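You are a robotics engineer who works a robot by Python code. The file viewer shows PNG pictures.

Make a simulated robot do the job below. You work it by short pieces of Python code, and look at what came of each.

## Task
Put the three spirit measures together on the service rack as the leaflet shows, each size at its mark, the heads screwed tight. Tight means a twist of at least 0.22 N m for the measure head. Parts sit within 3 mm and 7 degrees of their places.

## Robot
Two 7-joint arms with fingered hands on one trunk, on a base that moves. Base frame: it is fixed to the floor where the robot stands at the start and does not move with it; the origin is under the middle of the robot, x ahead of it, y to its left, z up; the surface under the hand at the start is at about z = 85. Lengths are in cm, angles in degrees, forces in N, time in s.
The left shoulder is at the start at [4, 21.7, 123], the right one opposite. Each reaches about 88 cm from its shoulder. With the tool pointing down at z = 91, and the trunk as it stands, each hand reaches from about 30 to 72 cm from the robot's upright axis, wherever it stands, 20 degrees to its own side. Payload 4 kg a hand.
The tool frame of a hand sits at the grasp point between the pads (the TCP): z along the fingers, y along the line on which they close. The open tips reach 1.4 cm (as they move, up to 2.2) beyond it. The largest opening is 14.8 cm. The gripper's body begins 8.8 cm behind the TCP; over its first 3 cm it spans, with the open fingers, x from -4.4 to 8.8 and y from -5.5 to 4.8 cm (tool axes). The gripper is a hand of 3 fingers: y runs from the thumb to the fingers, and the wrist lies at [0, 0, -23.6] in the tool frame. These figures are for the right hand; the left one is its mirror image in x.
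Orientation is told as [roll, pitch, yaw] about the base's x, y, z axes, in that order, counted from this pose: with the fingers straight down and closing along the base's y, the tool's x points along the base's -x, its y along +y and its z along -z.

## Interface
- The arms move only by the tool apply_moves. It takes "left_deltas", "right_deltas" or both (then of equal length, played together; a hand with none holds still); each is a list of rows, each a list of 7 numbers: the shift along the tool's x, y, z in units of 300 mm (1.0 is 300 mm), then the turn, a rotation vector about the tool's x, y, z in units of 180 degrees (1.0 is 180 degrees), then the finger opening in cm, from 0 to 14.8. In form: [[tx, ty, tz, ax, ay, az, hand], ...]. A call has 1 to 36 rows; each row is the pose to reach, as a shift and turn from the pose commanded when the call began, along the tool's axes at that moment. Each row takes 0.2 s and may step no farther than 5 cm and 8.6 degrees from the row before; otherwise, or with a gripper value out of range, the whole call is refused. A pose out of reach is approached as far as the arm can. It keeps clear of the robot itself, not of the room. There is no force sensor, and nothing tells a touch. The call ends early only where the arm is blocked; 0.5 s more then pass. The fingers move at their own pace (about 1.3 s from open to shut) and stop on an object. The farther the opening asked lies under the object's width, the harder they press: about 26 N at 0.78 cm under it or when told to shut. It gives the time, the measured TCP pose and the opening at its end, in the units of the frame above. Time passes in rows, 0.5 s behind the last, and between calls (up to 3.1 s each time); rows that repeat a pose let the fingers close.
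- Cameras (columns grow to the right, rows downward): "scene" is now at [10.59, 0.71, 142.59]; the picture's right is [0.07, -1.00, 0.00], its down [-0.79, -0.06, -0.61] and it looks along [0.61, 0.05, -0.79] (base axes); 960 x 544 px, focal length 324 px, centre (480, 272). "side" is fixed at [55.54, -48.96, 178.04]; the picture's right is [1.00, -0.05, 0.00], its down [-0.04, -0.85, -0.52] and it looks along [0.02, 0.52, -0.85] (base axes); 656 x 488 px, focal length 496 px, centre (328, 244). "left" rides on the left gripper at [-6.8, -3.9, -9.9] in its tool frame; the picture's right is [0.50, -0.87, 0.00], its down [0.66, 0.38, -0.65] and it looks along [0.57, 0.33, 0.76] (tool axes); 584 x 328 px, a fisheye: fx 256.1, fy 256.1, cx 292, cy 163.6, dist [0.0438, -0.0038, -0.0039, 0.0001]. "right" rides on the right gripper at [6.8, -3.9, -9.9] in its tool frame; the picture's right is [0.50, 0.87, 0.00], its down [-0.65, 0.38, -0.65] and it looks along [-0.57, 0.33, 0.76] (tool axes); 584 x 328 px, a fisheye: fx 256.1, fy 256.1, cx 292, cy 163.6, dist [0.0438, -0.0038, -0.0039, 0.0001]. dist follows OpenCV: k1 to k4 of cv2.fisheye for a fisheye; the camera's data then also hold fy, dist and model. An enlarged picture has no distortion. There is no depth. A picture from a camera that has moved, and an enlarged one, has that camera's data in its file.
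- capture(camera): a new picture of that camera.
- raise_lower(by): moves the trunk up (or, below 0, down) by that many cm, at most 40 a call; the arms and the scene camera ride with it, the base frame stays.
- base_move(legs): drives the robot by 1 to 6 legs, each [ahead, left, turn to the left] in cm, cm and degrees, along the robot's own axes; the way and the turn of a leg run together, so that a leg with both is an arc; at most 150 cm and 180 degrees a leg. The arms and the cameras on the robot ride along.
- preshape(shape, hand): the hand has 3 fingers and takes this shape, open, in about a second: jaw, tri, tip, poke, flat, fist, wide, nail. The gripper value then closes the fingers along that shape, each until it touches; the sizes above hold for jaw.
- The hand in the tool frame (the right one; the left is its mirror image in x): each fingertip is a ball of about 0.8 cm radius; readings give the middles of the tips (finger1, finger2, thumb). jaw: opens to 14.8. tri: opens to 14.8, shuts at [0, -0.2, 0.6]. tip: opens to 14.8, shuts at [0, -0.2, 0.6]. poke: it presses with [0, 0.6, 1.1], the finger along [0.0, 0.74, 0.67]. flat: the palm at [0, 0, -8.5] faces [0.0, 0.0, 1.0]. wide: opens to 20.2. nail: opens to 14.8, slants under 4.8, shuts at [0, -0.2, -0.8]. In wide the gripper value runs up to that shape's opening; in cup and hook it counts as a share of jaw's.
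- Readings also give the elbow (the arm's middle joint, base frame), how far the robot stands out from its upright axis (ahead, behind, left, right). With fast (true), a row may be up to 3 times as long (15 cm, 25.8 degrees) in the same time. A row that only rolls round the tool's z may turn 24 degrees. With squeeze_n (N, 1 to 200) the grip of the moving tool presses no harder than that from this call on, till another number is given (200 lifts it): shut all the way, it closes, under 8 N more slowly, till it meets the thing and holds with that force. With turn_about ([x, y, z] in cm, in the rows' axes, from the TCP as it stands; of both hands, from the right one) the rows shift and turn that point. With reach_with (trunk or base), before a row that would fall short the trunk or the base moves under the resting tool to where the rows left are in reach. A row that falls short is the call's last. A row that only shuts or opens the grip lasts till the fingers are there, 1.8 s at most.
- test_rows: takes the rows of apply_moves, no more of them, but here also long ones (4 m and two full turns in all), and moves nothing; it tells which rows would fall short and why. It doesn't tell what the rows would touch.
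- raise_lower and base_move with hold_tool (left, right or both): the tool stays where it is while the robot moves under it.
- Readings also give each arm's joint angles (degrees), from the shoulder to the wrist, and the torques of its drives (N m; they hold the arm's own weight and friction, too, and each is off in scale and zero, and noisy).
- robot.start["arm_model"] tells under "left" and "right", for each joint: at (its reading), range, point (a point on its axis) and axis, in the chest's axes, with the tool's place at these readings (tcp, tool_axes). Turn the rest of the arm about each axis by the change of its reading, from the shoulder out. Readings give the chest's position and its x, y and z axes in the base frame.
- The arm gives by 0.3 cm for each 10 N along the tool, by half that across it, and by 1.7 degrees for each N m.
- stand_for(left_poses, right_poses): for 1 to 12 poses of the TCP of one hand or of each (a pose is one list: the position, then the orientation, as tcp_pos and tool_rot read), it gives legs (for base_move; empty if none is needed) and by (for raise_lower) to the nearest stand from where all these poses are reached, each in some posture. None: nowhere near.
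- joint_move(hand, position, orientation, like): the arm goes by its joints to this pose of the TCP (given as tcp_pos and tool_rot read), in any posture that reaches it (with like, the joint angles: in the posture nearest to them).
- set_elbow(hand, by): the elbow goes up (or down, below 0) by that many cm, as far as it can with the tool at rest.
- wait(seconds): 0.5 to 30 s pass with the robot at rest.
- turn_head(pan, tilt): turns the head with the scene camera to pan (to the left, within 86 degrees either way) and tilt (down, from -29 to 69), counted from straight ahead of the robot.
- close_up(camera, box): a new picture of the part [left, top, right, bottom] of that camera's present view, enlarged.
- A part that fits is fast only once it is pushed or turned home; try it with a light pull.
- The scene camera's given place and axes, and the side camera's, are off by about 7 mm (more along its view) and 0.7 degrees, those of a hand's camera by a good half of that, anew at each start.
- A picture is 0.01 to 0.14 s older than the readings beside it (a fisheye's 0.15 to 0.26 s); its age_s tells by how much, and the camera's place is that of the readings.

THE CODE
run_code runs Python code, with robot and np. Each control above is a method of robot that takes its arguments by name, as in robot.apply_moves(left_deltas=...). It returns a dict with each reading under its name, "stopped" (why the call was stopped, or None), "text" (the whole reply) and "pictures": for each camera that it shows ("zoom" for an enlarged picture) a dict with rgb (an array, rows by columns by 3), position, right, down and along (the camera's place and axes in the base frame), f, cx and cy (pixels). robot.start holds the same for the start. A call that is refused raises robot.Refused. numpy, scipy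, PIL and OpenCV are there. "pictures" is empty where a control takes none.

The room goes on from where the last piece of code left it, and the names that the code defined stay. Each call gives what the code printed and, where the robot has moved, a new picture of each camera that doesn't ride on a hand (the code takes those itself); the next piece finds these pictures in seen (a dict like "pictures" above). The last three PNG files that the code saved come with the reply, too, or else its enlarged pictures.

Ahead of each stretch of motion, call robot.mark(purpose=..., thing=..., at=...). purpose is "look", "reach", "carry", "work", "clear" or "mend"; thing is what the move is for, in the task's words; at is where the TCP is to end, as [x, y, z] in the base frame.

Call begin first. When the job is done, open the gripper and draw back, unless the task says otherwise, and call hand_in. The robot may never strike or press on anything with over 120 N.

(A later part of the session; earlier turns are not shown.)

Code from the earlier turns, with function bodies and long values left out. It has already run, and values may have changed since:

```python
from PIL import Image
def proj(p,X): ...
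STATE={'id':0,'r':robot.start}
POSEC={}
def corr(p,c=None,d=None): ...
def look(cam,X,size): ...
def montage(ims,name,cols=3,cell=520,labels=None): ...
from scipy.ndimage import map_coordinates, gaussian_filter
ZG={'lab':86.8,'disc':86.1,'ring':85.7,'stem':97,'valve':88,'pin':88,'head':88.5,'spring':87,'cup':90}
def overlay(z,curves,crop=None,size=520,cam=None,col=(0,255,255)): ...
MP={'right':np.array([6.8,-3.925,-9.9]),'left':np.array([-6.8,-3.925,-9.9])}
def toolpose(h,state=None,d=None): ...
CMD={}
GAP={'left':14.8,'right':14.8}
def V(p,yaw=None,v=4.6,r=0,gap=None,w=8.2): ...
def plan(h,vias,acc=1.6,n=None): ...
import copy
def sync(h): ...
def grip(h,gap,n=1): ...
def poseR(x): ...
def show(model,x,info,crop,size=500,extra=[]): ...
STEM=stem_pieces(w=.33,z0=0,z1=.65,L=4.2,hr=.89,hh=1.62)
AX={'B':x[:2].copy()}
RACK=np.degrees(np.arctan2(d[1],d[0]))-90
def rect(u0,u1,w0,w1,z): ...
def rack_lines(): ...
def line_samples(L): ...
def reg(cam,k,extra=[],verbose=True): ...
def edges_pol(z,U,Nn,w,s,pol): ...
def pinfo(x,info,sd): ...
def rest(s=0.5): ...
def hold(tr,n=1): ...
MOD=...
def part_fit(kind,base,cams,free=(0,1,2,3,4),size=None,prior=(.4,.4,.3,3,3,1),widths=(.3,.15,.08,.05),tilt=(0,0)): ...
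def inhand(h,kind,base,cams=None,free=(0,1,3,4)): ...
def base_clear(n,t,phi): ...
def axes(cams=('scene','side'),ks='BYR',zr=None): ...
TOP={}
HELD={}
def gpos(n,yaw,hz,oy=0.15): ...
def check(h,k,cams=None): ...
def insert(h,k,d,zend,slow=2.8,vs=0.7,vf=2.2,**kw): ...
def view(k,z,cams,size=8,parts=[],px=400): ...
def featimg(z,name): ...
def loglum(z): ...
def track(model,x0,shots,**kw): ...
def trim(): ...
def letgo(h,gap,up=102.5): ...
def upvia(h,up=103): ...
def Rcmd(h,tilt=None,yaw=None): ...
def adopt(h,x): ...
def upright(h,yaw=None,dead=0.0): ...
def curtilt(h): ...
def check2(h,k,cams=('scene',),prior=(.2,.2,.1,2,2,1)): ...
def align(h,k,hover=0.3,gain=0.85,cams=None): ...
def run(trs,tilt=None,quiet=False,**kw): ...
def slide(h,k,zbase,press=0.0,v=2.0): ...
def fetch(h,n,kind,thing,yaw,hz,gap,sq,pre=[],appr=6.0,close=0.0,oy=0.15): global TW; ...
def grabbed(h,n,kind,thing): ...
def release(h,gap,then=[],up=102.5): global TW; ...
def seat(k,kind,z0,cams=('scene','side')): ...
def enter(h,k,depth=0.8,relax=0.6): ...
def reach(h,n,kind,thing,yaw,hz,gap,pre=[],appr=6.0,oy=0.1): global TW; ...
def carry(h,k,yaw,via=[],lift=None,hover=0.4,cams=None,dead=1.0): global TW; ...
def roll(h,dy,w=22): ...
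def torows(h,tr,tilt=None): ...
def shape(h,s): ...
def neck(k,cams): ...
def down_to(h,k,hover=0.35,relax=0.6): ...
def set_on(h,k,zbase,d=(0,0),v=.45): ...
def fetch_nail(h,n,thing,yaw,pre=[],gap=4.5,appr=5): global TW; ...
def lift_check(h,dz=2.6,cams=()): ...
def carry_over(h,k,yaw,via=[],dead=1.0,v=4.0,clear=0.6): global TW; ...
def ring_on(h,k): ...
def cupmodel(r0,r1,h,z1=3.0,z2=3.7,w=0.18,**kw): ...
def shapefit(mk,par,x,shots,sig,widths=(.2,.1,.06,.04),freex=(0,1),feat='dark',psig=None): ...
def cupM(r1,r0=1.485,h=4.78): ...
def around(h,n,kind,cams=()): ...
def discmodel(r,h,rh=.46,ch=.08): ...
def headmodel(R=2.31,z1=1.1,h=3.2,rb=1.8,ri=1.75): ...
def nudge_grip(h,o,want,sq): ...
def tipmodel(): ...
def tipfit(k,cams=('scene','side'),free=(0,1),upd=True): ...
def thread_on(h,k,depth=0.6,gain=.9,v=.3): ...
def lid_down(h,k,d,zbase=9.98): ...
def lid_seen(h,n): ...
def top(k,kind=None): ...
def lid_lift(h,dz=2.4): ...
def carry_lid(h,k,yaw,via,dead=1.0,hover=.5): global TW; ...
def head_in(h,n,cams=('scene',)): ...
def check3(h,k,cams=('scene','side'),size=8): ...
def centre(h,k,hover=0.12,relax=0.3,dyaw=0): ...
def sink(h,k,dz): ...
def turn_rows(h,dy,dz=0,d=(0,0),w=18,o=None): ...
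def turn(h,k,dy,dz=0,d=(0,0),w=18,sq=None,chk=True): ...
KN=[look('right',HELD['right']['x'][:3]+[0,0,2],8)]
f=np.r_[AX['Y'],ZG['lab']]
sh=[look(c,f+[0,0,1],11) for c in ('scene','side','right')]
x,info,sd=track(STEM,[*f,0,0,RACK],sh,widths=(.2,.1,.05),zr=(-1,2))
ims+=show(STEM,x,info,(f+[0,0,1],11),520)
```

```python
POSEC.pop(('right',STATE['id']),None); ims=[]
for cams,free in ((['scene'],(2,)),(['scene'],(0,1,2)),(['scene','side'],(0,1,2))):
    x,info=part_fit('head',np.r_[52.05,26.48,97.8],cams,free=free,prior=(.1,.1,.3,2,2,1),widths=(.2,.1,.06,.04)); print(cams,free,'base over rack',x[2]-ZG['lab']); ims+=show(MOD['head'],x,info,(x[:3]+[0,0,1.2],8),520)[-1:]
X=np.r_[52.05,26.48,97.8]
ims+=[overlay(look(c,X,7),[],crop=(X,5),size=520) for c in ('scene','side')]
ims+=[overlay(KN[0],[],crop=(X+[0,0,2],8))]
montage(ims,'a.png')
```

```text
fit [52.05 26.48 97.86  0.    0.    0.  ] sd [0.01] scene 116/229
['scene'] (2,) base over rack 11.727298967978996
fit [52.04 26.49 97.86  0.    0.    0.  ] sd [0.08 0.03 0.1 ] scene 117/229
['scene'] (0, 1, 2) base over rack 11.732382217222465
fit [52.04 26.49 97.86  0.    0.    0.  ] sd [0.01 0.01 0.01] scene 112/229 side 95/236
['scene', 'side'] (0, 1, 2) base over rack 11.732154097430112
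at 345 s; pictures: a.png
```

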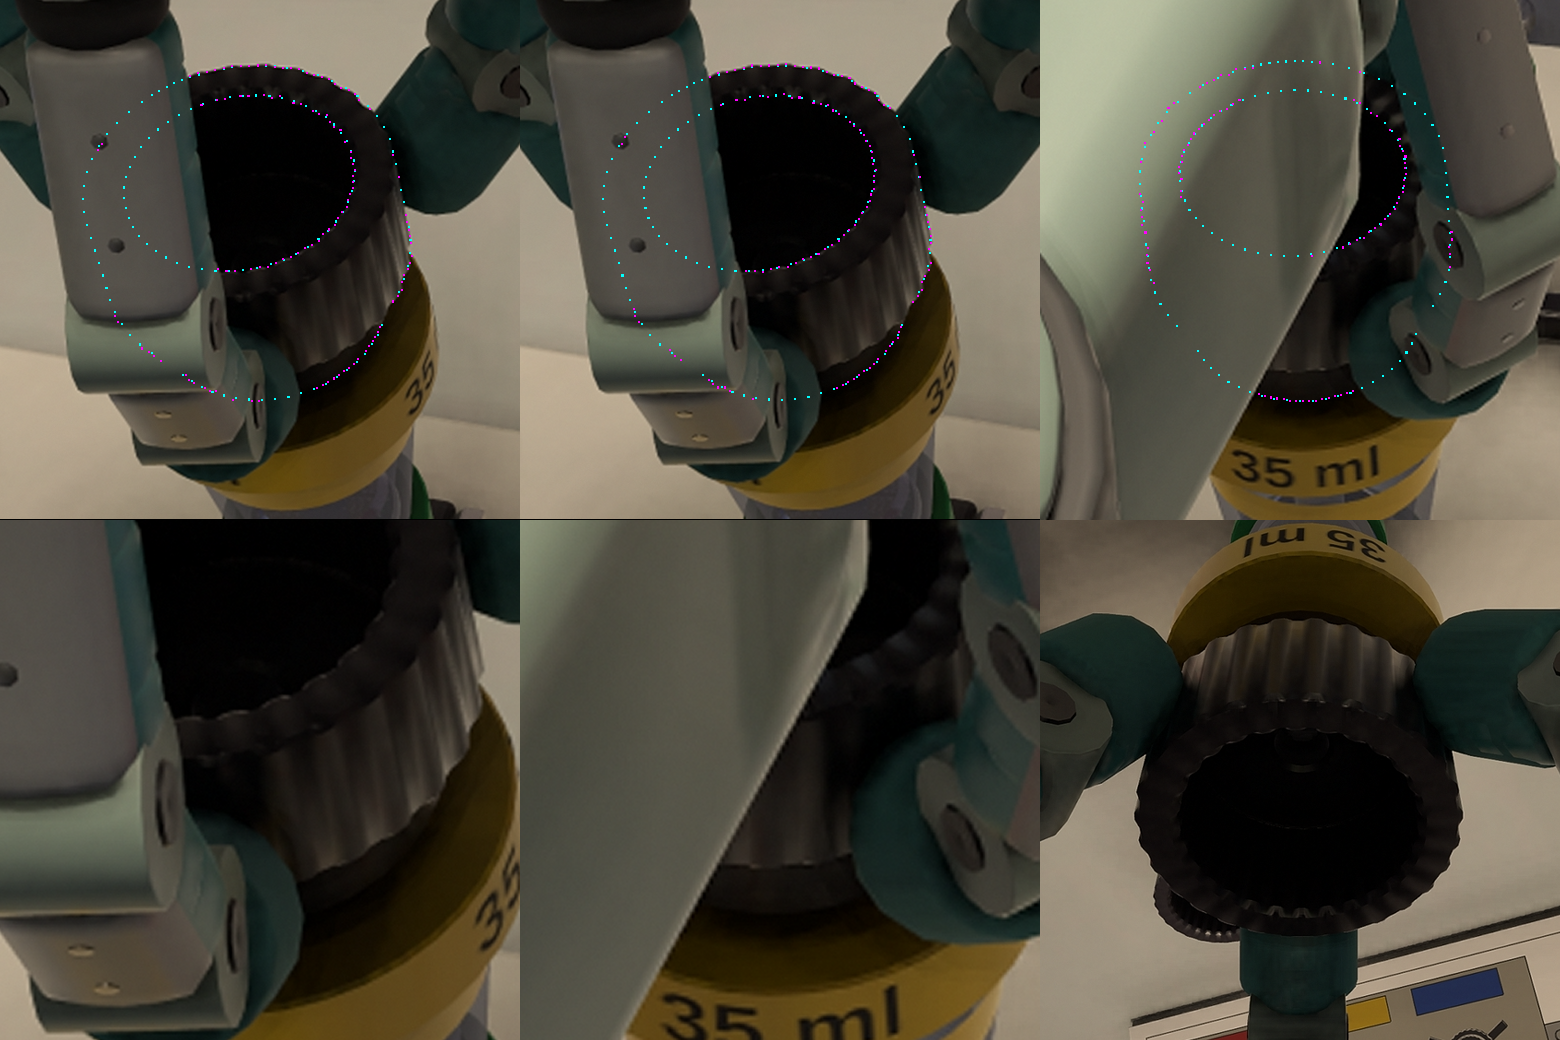

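```python
HZ={'Y':[(0,11.772),(150,11.732)]}
def headz(k,z0=None,cams=('scene','side'),hand=None):
    z0=HZ[k][-1][1] if z0 is None else z0
    x,info=part_fit('head',np.r_[TOP[k][:2],ZG['lab']+z0],cams,free=(0,1,2),prior=(.06,.06,.3,2,2,1),widths=(.2,.1,.06,.04)); z=x[2]-ZG['lab']
    print(k,'head base over rack',round(z,3),'xy off',x[:2]-TOP[k][:2]); ims=show(MOD['head'],x,info,(x[:3]+[0,0,1.0],8),400)
    if hand:
        p,R=toolpose(hand); H=HELD[hand]; x1,i1=part_fit('head',p+R@H['o'],[hand],prior=(.25,.25,.2,2,2,1),widths=(.25,.12,.06,.04)); o=R.T@(x1[:3]-p); print('in hand',o,'slip',o-H['o']); H['o']=o; H['x']=x
        ims+=show(MOD['head'],x1,i1,(x1[:3]+[0,0,1.0],8),400)
    return z,ims
def turn(h,k,dy,dz=0,d=(0,0),w=18,sq=None,nh=1):
    tr=hold(turn_rows(h,dy,dz,d,w),nh); kw={} if sq is None else dict(squeeze_n=sq)
    robot.mark(purpose='work',thing='measure head',at=tr[-1,:3].tolist())
    r=run({h:tr},**kw); z,ims=headz(k,hand=h); HZ[k].append((HZ[k][-1][0]-dy,round(z,3))); print(HZ[k]); return ims
HELD['right']['o']=np.array([-.1,.15,2.47])
print(robot.test_rows(right_deltas=torows('right',turn_rows('right',-178)))['text'][:300])
ims=turn('right','Y',-178,dz=.02,w=20); montage(ims,'a.png')
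```

```text
every row is in reach
right fingertips at the last pose, as now bent (base frame): [[50.4, 28.7, 99.5], [55.0, 26.7, 99.6], [50.9, 24.0, 99.6]]
right cmd [ 51.93  26.39 100.13] -25.0 | cam-cmd [-0.03  0.11  0.34] [-0.02 -0.01 -0.1 ] | read-cmd [0.01 0.17 0.27] | gap 4.21
   q [82.9, -8.5, -77.6, 80.9, -145.0, 127.6, 154.1] elbow [46.0, -0.44, 118.93] tips [[2.39, 1.35, 0.59], [-2.46, 1.61, 0.52], [-0.01, -2.7, 0.5]] tq [14.7, -0.72, 3.6, 1.06, -0.01, 0.28, -0.23] chest [7.82, 15.14, 122.46] t 348.0
fit [52.04 26.48 97.8   0.    0.    0.  ] sd [0.01 0.01 0.01] scene 145/229 side 83/236
Y head base over rack 11.665 xy off [-0.04  0.02]
fit [52.05 26.65 98.02  0.08 -0.24  0.  ] sd [0.03 0.03 0.03 0.56 0.37] right 167/225
in hand [-0.08  0.19  2.45] slip [ 0.02  0.04 -0.02]
[(0, 11.772), (150, 11.732), (328, np.float64(11.665))]
at 348 s; pictures: scene, side, a.png
```

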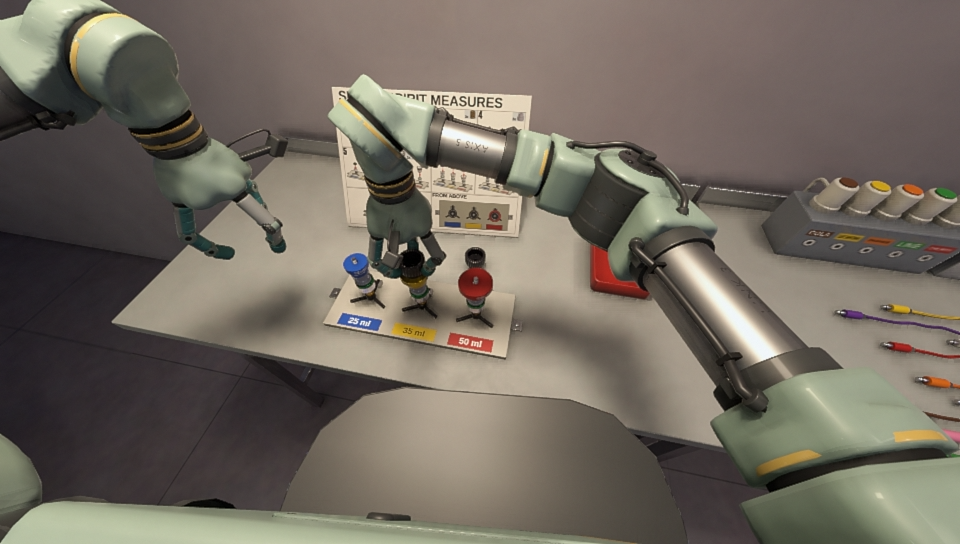

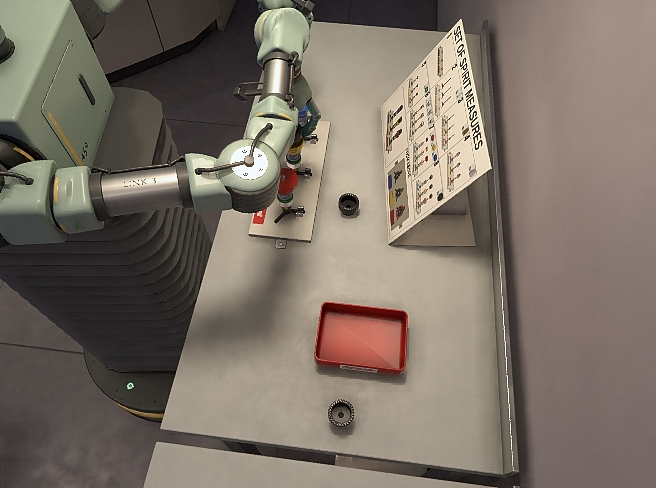

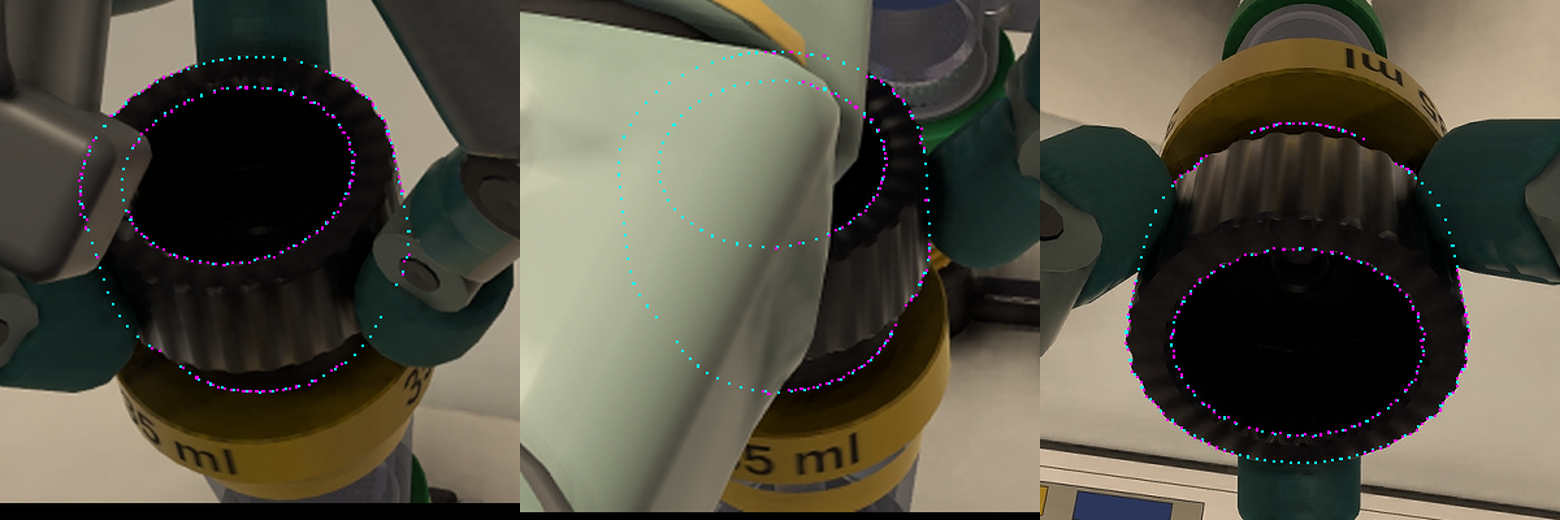

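```python
def rewind(h,k,dy,dz=0.0,gap=5.5,sq=10,w=23):
    H=HELD[h]; keep=(copy.deepcopy(CMD[h]),GAP[h]); a=grip(h,gap); GAP[h]=gap; b=turn_rows(h,dy,-dz,w=w); c=b[-1:].copy(); c[:,4]=0; CMD[h],GAP[h]=keep
    robot.mark(purpose='work',thing='measure head',at=b[-1,:3].tolist())
    r=run({h:np.r_[a,b,b[-1:],c]},squeeze_n=sq)
    p,R=toolpose(h); x1,i1=part_fit('head',np.r_[TOP[k][:2],ZG['lab']+HZ[k][-1][1]],[h],prior=(.3,.3,.3,2,2,1),widths=(.35,.2,.1,.06,.04)); H['o']=R.T@(x1[:3]-p); print('in hand',H['o'])
    return show(MOD['head'],x1,i1,(x1[:3]+[0,0,1.0],8),400)
ims=rewind('right','Y',328,dz=.15)
z,i2=headz('Y'); ims+=i2
montage(ims,'a.png')
```

```text
right cmd [ 51.88  26.49 100.28] 303.0 | cam-cmd [-0.1  -0.08 -0.06] [-0.13 -0.22 -0.07] | read-cmd [ 0.08  0.06 -0.15] | gap 4.02
   q [103.7, -9.1, -105.1, 80.8, -100.4, 90.3, -156.8] elbow [45.16, -0.64, 129.96] tips [[2.54, 1.45, 0.52], [-2.59, 1.49, 0.62], [0.05, -2.72, 0.68]] tq [17.16, 3.12, 4.69, -2.2, -0.06, 0.06, -0.29] chest [7.6, 15.02, 122.3] t 354.4
fit [51.98 26.48 97.87 -0.3  -0.25  0.  ] sd [0.02 0.03 0.03 0.54 0.41] right 165/224
in hand [-0.05  0.21  2.35]
fit [52.03 26.47 97.79  0.    0.    0.  ] sd [0.01 0.01 0.01] scene 99/229 side 157/236
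Y head base over rack 11.664 xy off [-0.05  0.01]
at 354 s; pictures: scene, side, a.png
```

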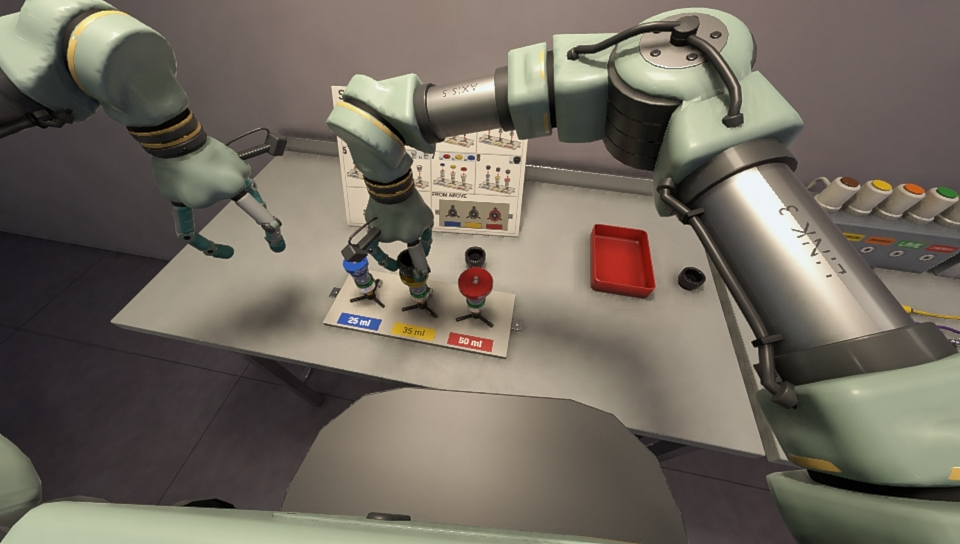

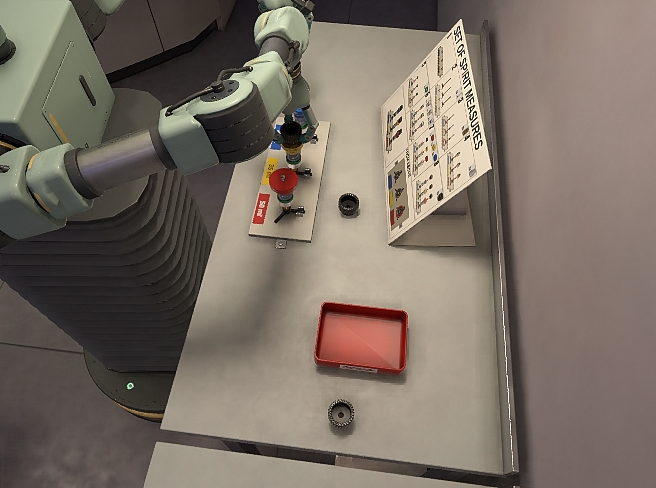

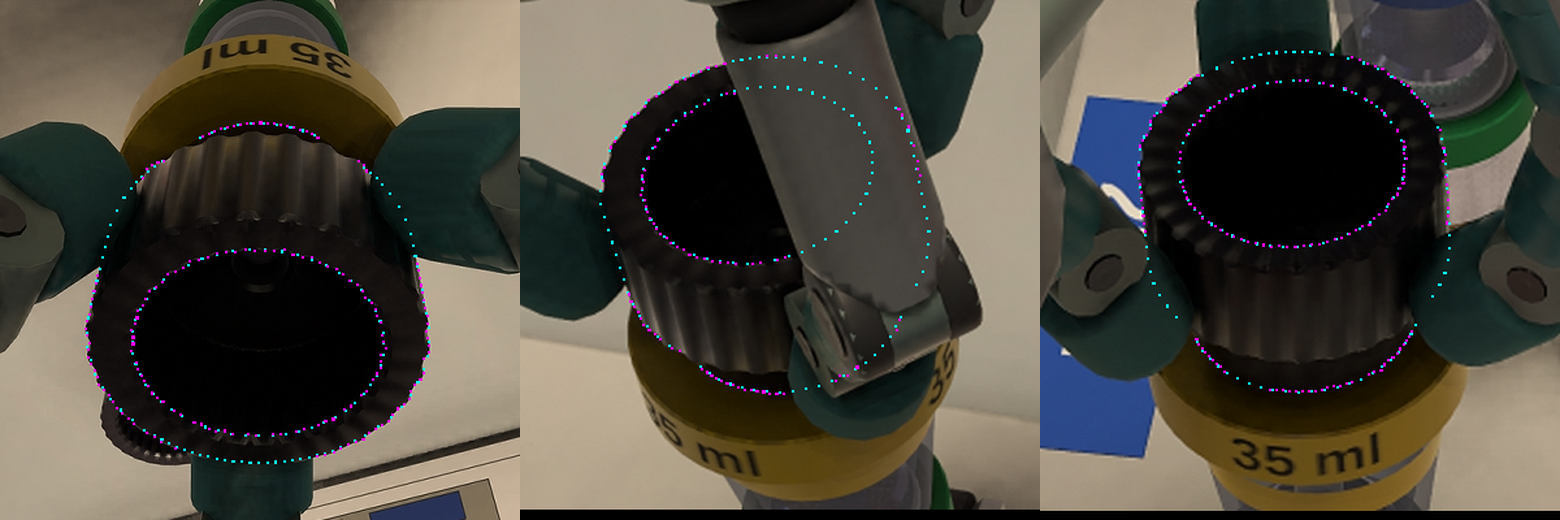

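```python
ims=turn('right','Y',-335,dz=.11,w=22)
if HZ['Y'][-1][1]<11.61 and HZ['Y'][-1][1]>11.5:
    rewind('right','Y',335,dz=.05)
    ims+=turn('right','Y',-335,dz=.11,w=22)
montage(ims,'a.png')
```

```text
right cmd [ 51.93  26.41 100.17] -32.0 | cam-cmd [-0.05  0.   -0.03] [-0.17  0.15 -0.3 ] | read-cmd [ 0.07  0.17 -0.1 ] | gap 3.96
   q [82.4, -8.5, -77.3, 80.7, -145.7, 128.0, 160.7] elbow [46.1, -0.75, 118.47] tips [[2.54, 1.45, 0.52], [-2.59, 1.49, 0.62], [0.0, -2.57, 0.57]] tq [16.94, -1.08, 5.46, 1.24, -0.12, 0.1, -0.26] chest [7.68, 15.25, 122.57] t 358.5
fit [52.1  26.54 97.7   0.    0.    0.  ] sd [0.01 0.01 0.01] scene 159/229 side 80/236
Y head base over rack 11.568 xy off [0.02 0.08]
fit [52.06 26.61 97.8  -0.23  0.14  0.  ] sd [0.03 0.03 0.03 0.57 0.38] right 167/223
in hand [-0.06  0.27  2.34] slip [-0.01  0.05 -0.01]
[(0, 11.772), (150, 11.732), (328, np.float64(11.665)), (663, np.float64(11.568))]
right cmd [ 51.86  26.51 100.22] 303.0 | cam-cmd [-0.11 -0.01  0.09] [-0.25 -0.29 -0.14] | read-cmd [-0.01  0.14  0.01] | gap 4.04
   q [103.9, -9.3, -105.3, 80.7, -100.0, 90.3, -156.5] elbow [45.12, -0.12, 130.31] tips [[2.49, 1.36, 0.6], [-2.5, 1.39, 0.62], [0.01, -2.71, 0.59]] tq [17.05, 3.13, 4.55, -1.66, 0.06, 0.09, -0.29] chest [7.74, 15.29, 122.28] t 364.7
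fit [51.92 26.57 97.83 -0.35 -0.73  0.  ] sd [0.03 0.03 0.03 0.54 0.43] right 164/225
in hand [-0.02  0.18  2.48]
right cmd [ 51.92  26.45 100.11] -32.0 | cam-cmd [ 0.08 -0.08 -0.01] [-0.12 -0.01 -0.08] | read-cmd [ 0.09 -0.02 -0.06] | gap 4.04
   q [82.1, -8.4, -78.2, 80.8, -145.0, 126.7, 161.4] elbow [45.85, -0.52, 118.97] tips [[2.45, 1.49, 0.58], [-2.5, 1.39, 0.62], [0.07, -2.75, 0.43]] tq [16.05, -0.85, 4.45, 1.36, -0.16, 0.1, -0.24] chest [7.8, 15.16, 123.16] t 368.8
fit [52.02 26.47 97.55  0.    0.    0.  ] sd [0.01 0.01 0.01] scene 153/229 side 83/236
Y head base over rack 11.421 xy off [-0.06  0.01]
fit [52.12 26.51 97.67 -0.04 -0.4   0.  ] sd [0.03 0.03 0.03 0.56 0.39] right 167/224
in hand [-0.03  0.18  2.43] slip [-0.02  0.   -0.05]
[(0, 11.772), (150, 11.732), (328, np.float64(11.665)), (663, np.float64(11.568)), (998, np.float64(11.421))]
at 369 s; pictures: scene, side, a.png
```

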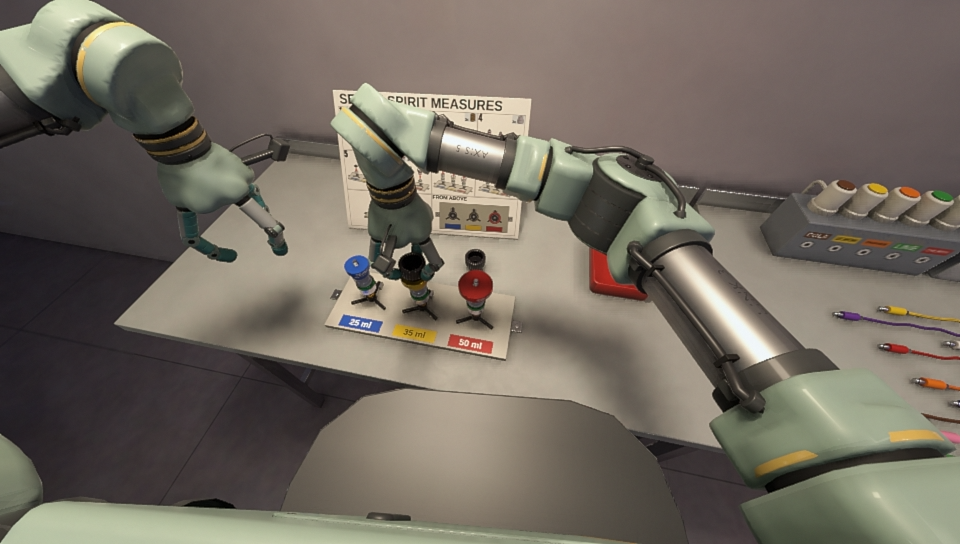

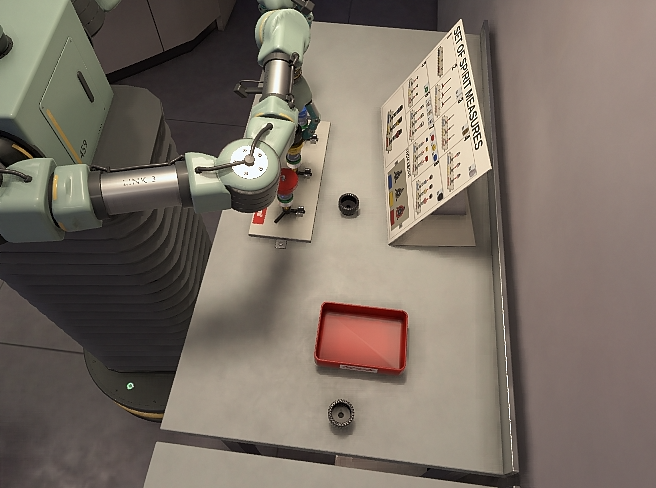

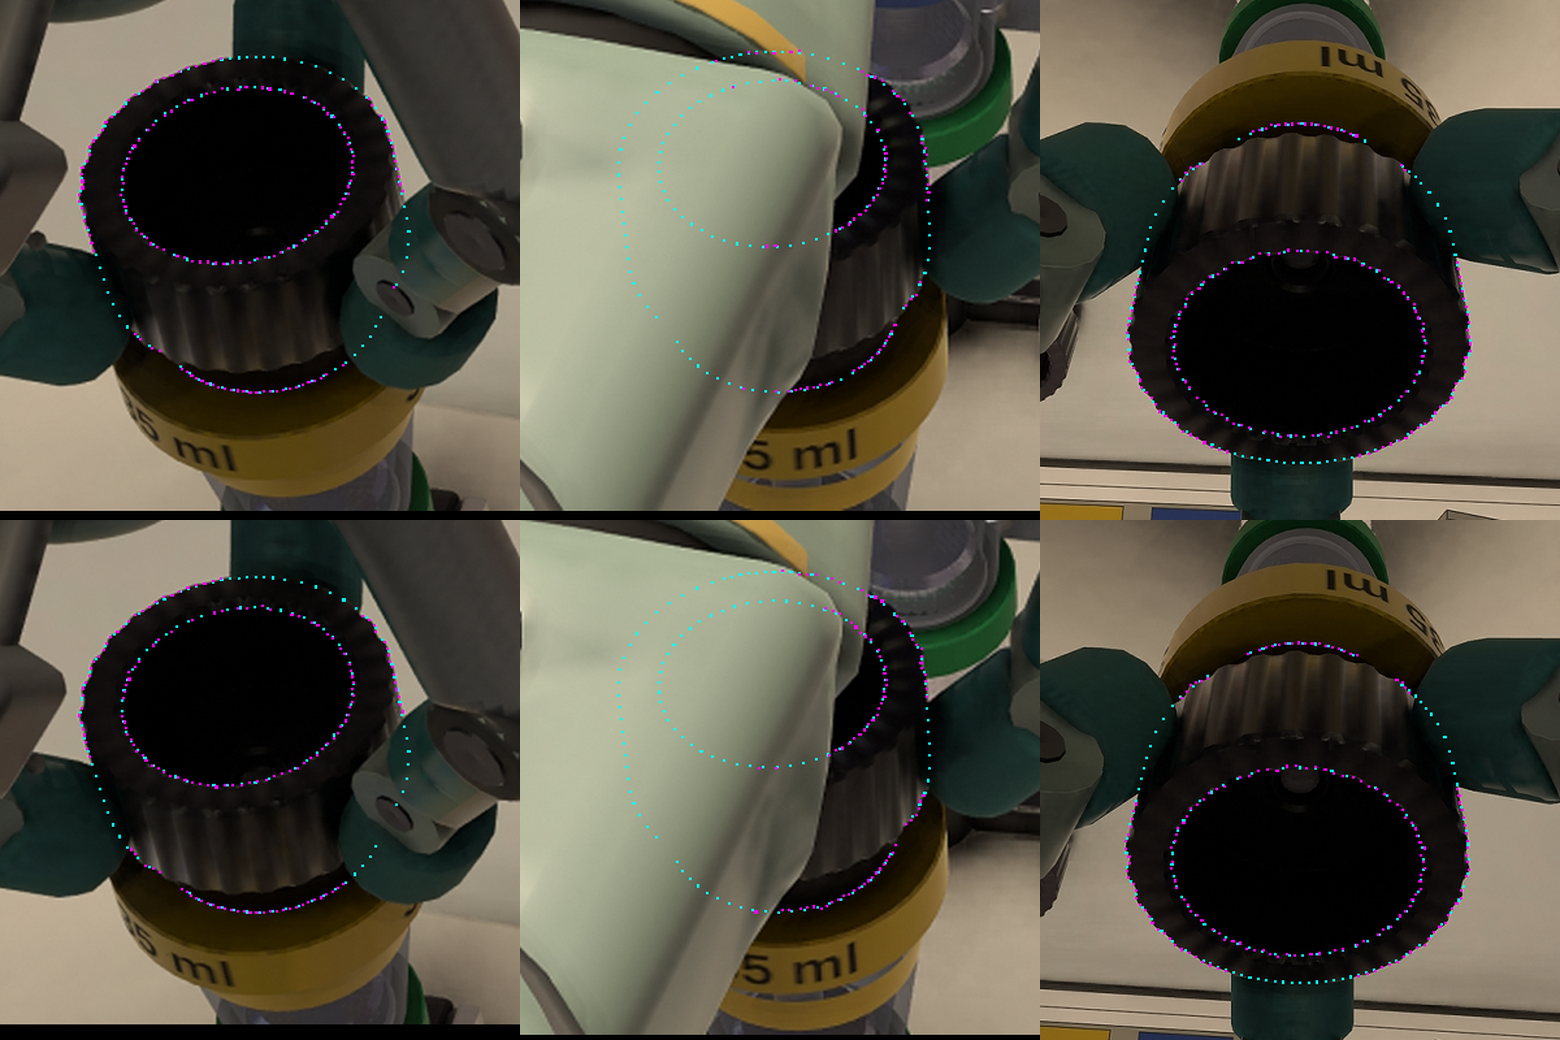

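```python
def tq7(h): return STATE['r'][[k for k in STATE['r'] if k.startswith(h) and 'torque' in k][0]][6]
def q7(h): return STATE['r'][[k for k in STATE['r'] if k.startswith(h) and 'joint' in k and 'torque' not in k][0]][6]
print([k for k in STATE['r'] if k.startswith('right')])
TQ={}
def step(h,k,dy,w=15,sq=None):
    tr=turn_rows(h,dy,abs(dy)*.125/360,w=w) if abs(dy)>20 else None
    if tr is None:
        o=np.r_[HELD[h]['o'][:2],0]; y=CMD[h]['yaw']; n=2 if abs(dy)>8 else 1
        tr=np.array([[*(CMD[h]['p']+(Rcmd(h)-Rcmd(h,None,y+dy*f))@o),y+dy*f,GAP[h]] for f in (np.arange(n)+1)/n])
    robot.mark(purpose='work',thing='measure head',at=tr[-1,:3].tolist())
    r=run({h:tr},quiet=True,**({} if sq is None else dict(squeeze_n=sq))); a=HZ[k][-1][0]-dy; HZ[k].append((a,HZ[k][-1][1])); TQ.setdefault(k,[]).append((a,tq7(h)))
    print('turned',a,'tq7',tq7(h),'q7',q7(h),'gap',r[h+'_finger_gap'],'tips',np.round(np.array(r[h+'_fingertips'])[:,:2],2).tolist()); return tq7(h)
rewind('right','Y',335,dz=.05,sq=7); KN=[look('right',np.r_[TOP['Y'][:2],99.5],8)]
for dy in [-70,-30,-30,-30,-30,-30,-30,-30,-30]:
    t=step('right','Y',dy); KN.append(look('right',np.r_[TOP['Y'][:2],99.5],8))
    if t>-0.14: break
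z,ims=headz('Y',hand='right'); HZ['Y'][-1]=(HZ['Y'][-1][0],z)
montage(ims+KN[-3:],'a.png')
```

```text
['right_tcp_pos', 'right_tool_rot', 'right_finger_gap', 'right_shape', 'right_fingertips', 'right_joint angles', 'right_joint torques', 'right_elbow', "right joints allow a turn about the tool's z of"]
right cmd [ 51.87  26.52 100.16] 303.0 | cam-cmd [0.13 0.07 0.06] [-0.09 -0.3  -0.22] | read-cmd [ 0.01  0.06 -0.07] | gap 3.95
   q [103.6, -9.6, -106.6, 80.7, -99.3, 88.4, -155.9] elbow [45.34, -0.12, 130.66] tips [[2.48, 1.32, 0.59], [-2.5, 1.39, 0.62], [0.03, -2.83, 0.56]] tq [16.37, 2.24, 4.57, -2.34, -0.02, 0.06, -0.27] chest [7.81, 15.16, 123.17] t 374.7
fit [52.17 26.63 97.66 -0.41 -0.56  0.  ] sd [0.03 0.03 0.03 0.53 0.43] right 168/223
in hand [-0.04  0.17  2.56]
turned 1068 tq7 -0.24 q7 -87.2 gap 3.98 tips [[2.38, 1.41], [-2.5, 1.39], [-0.07, -2.75]]
turned 1098 tq7 -0.28 q7 -57.8 gap 3.98 tips [[2.38, 1.41], [-2.5, 1.39], [-0.07, -2.75]]
turned 1128 tq7 -0.3 q7 -28.5 gap 3.98 tips [[2.38, 1.41], [-2.41, 1.51], [-0.07, -2.75]]
turned 1158 tq7 -0.18 q7 0.2 gap 3.98 tips [[2.38, 1.41], [-2.44, 1.55], [0.01, -2.73]]
turned 1188 tq7 -0.04 q7 28.8 gap 3.98 tips [[2.38, 1.41], [-2.44, 1.55], [0.01, -2.73]]
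fit [52.07 26.53 97.51  0.    0.    0.  ] sd [0.01 0.01 0.01] scene 164/229 side 99/236
Y head base over rack 11.376 xy off [-0.01  0.07]
fit [52.09 26.54 97.56  0.2   0.66  0.  ] sd [0.03 0.03 0.03 0.53 0.52] right 149/223
in hand [-0.04  0.15  2.51] slip [ 0.01 -0.02 -0.05]
at 383 s; pictures: scene, side, a.png
```

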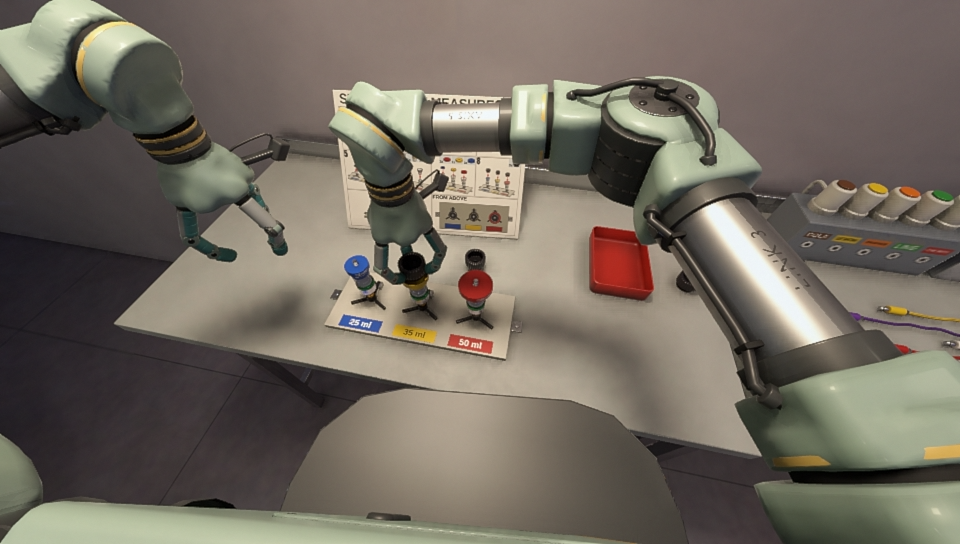

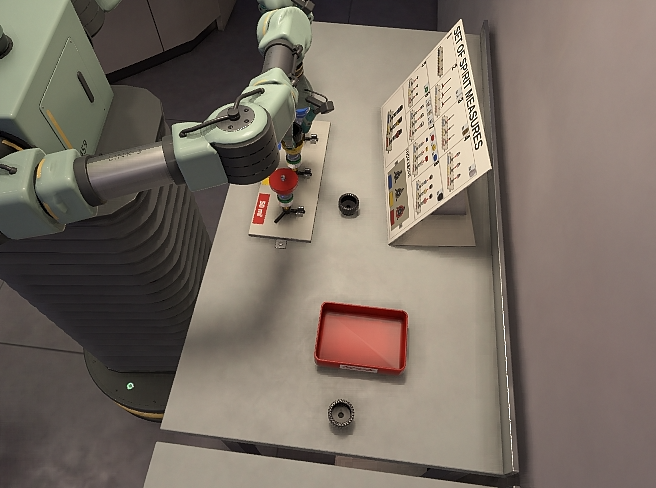

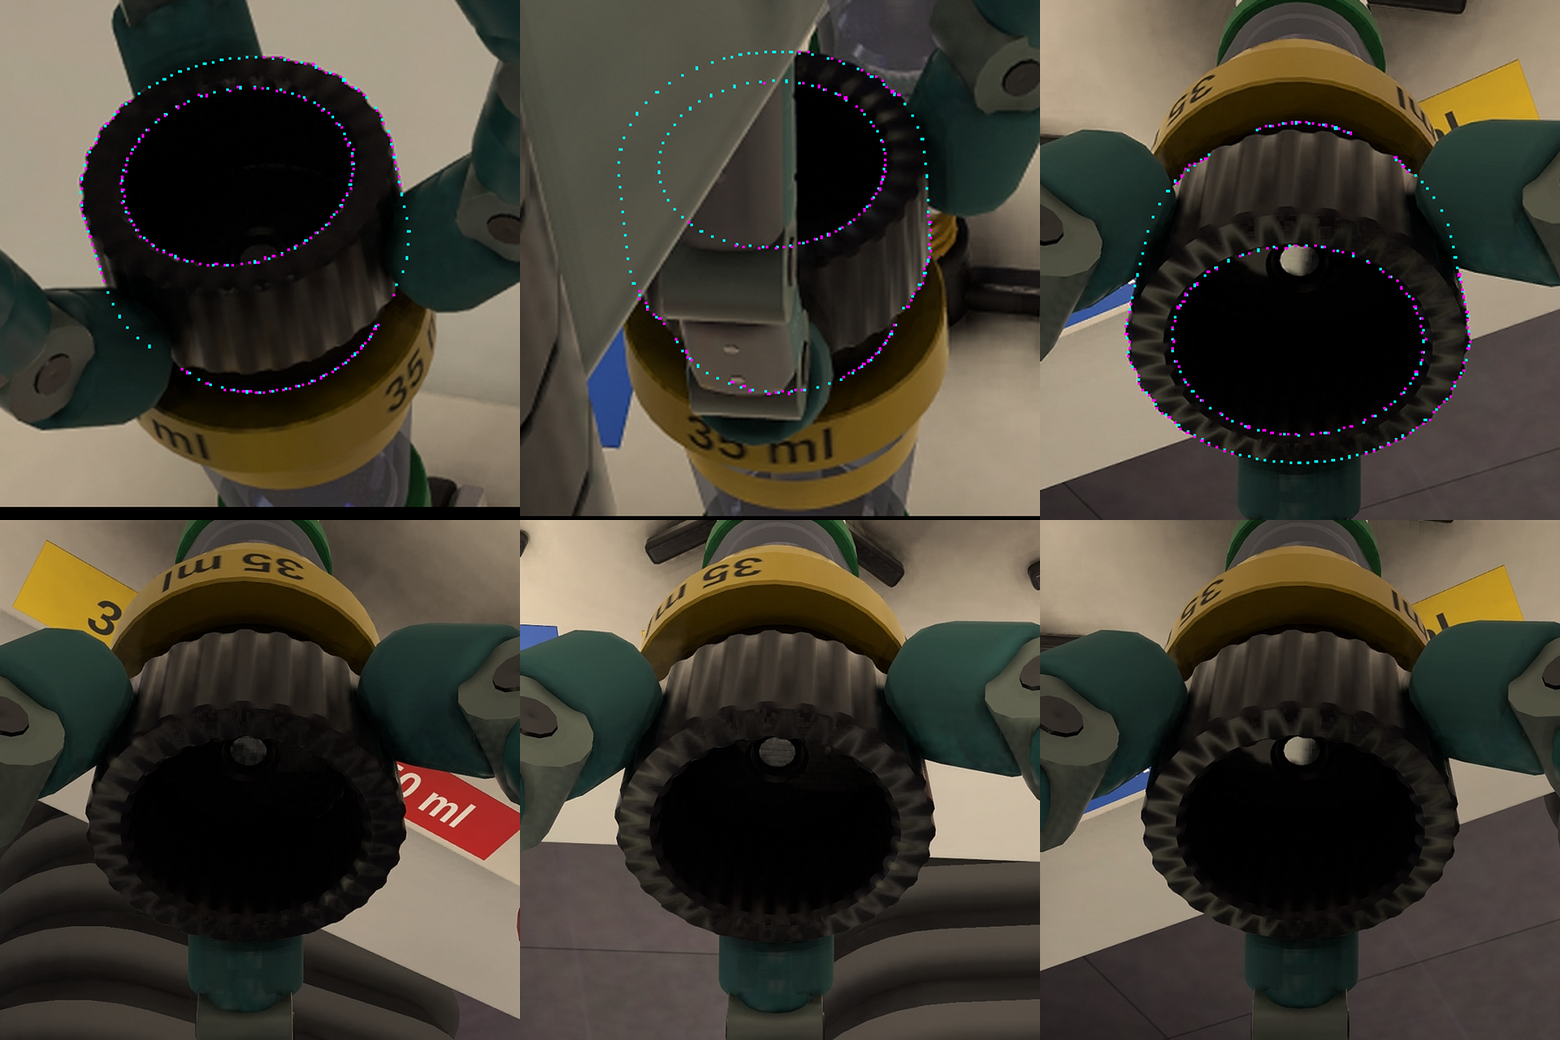

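```python
def knurl(h,z,N=None,o=None):
    """phase of the ribs in the tool frame, from the rim's silhouette in a hand picture"""
    p=corr(z); pp,R=toolpose(h,z['state']); o=HELD[h]['o'] if o is None else o; c=pp+R@o
    x,info,sd=track(MOD['head'],[*c,0,0,0],[z],free=(0,1,2,3,4),prior=(.2,.2,.2,2,2,1),widths=(.2,.1,.06))
    Rp=poseR(x); ex=R[:,0]-Rp[:,2]*(R[:,0]@Rp[:,2]); ex/=np.linalg.norm(ex); ey=np.cross(Rp[:,2],ex); top_=x[:3]+Rp[:,2]*3.08
    t=np.radians(np.arange(0,360,.5)); g=gaussian_filter(z['rgb'].astype(np.float32).mean(2),1.0); rs=np.linspace(2.2,2.46,14)
    U=np.array([proj(p,top_+r*(np.cos(t)[:,None]*ex+np.sin(t)[:,None]*ey)) for r in rs]); from scipy.ndimage import map_coordinates,gaussian_filter1d
    I=map_coordinates(g,[U[...,1],U[...,0]],order=1,mode='nearest'); lo,hi=I[:2].mean(0),I[-2:].mean(0); s=((I-lo)/(np.maximum(gaussian_filter1d(hi-lo,20,mode='wrap'),8))).mean(0)
    good=gaussian_filter1d(hi-lo,8,mode='wrap')>25; s=(s-gaussian_filter1d(s,14,mode='wrap'))*good
    sp={n:(s*np.exp(-1j*n*t)).sum() for n in range(20,50)}; N=N or max(sp,key=lambda n:abs(sp[n]))
    return N,round(float(-np.degrees(np.angle(sp[N]))/N),2),round(float(abs(sp[N])/max(1,good.sum())),3)
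for z in KN: print(knurl('right',z))
t=step('right','Y',-15); KN.append(look('right',np.r_[TOP['Y'][:2],99.5],8)); print(knurl('right',KN[-1]))
montage(KN[-2:],'a.png',cols=2)
```

```text
(28, -1.31, 0.032)
(30, -5.4, 0.032)
(20, 3.02, 0.043)
(38, -2.36, 0.048)
(20, 4.65, 0.047)
(30, -4.19, 0.042)
turned 1203 tq7 -0.03 q7 43.0 gap 3.91 tips [[2.46, 1.34], [-2.32, 1.55], [0.04, -2.73]]
(27, -4.66, 0.062)
at 383 s; pictures: scene, side, a.png
```

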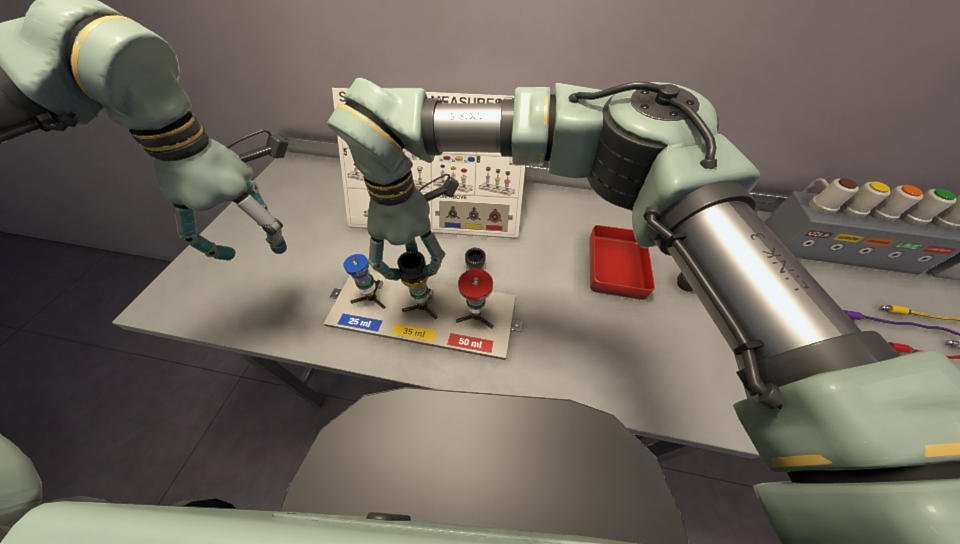

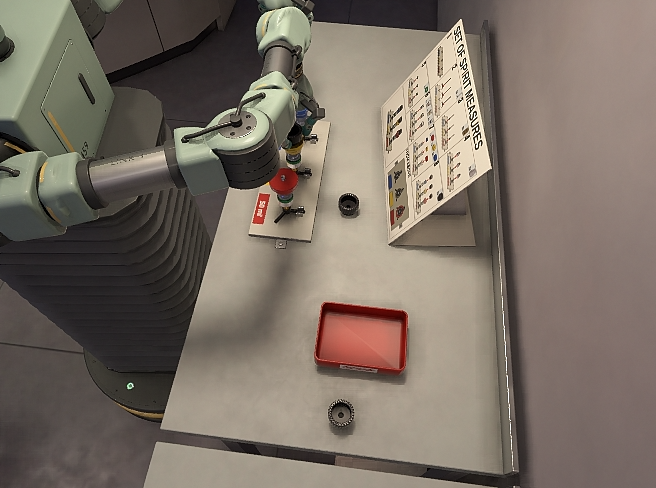

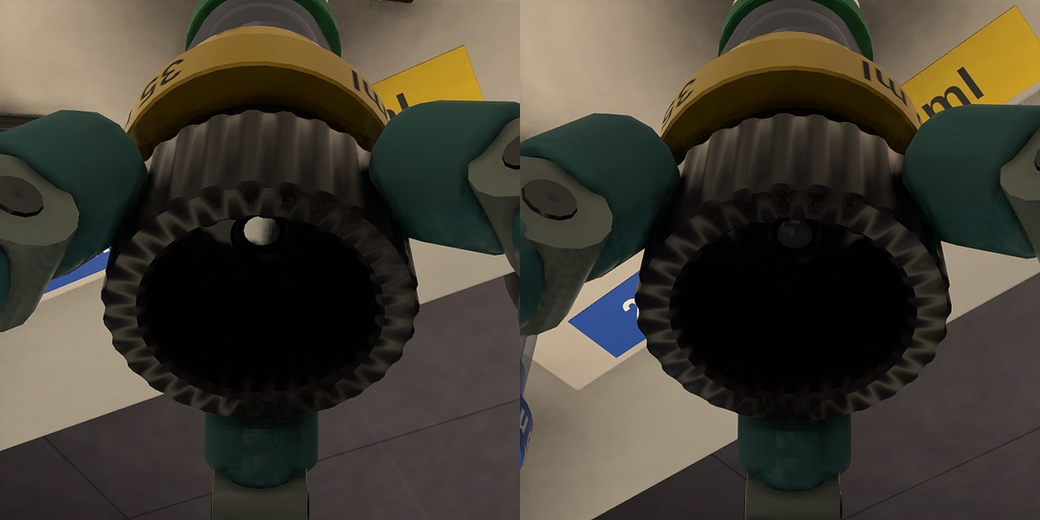

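```python
from scipy.ndimage import map_coordinates,gaussian_filter1d
def unwrap(h,z,o=None):
    p=corr(z); pp,R=toolpose(h,z['state']); o=HELD[h]['o'] if o is None else o; c=pp+R@o
    x,info,sd=track(MOD['head'],[*c,0,0,0],[z],free=(0,1,2,3,4),prior=(.2,.2,.2,2,2,1),widths=(.2,.1,.06))
    Rp=poseR(x); a=Rp[:,2]; cam=R@MP[h]; ex=cam-a*(cam@a); ex/=np.linalg.norm(ex); ey=np.cross(a,ex)
    t=np.radians(np.arange(-180,180,.25)); g=z['rgb'].astype(np.float32).mean(2); u=np.cos(t)[:,None]*ex+np.sin(t)[:,None]*ey
    rows=[x[:3]+a*3.08+r*u for r in np.linspace(1.55,2.55,40)]+[x[:3]+a*zz+2.32*u for zz in np.linspace(3.0,1.0,30)]
    U=np.array([proj(p,X) for X in rows]); return map_coordinates(g,[U[...,1],U[...,0]],order=1,mode='nearest')
def knurl(h,z,N=30):
    I=unwrap(h,z); t=np.radians(np.arange(-180,180,.25)); L=np.log(I+6); out=[]
    for rows,m in ((slice(28,34),(np.abs(t)>1.45)&(np.abs(t)<2.7)),(slice(63,68),np.abs(t)<.6)):
        s=L[rows].mean(0); s=(s-gaussian_filter1d(s,24,mode='wrap'))*m; c=(s*np.exp(-1j*N*t)).sum()/m.sum(); out+=[round(float(-np.degrees(np.angle(c))/N),2),round(float(abs(c)),3)]
    return out,I
S=[]
for z in KN:
    o,I=knurl('right',z); print(o); S.append(np.clip(255*(I/120)**.6,0,255)); S.append(np.full((4,1440),255.))
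t=np.radians(np.arange(-180,180,.25)); s=np.log(I[28:34]+6).mean(0); s=s-gaussian_filter1d(s,24,mode='wrap'); print({n:round(abs((s*np.exp(-1j*n*t)).mean()),3) for n in range(24,40)})
Image.fromarray(np.concatenate(S).astype(np.uint8)).resize((1440,len(S)//2*74*2)).save('a.png')
```

```text
[0.22, 0.097, -0.11, 0.043]
[-0.06, 0.065, -0.2, 0.086]
[1.62, 0.061, 0.4, 0.06]
[-1.2, 0.055, 0.69, 0.083]
[-1.24, 0.024, 1.37, 0.085]
[1.99, 0.011, 2.15, 0.074]
[3.99, 0.013, 2.86, 0.084]
{24: np.float64(0.023), 25: np.float64(0.023), 26: np.float64(0.041), 27: np.float64(0.005), 28: np.float64(0.057), 29: np.float64(0.084), 30: np.float64(0.035), 31: np.float64(0.008), 32: np.float64(0.01), 33: np.float64(0.006), 34: np.float64(0.015), 35: np.float64(0.015), 36: np.float64(0.006), 37: np.float64(0.02), 38: np.float64(0.009), 39: np.float64(0.01)}
at 383 s; pictures: a.png
```

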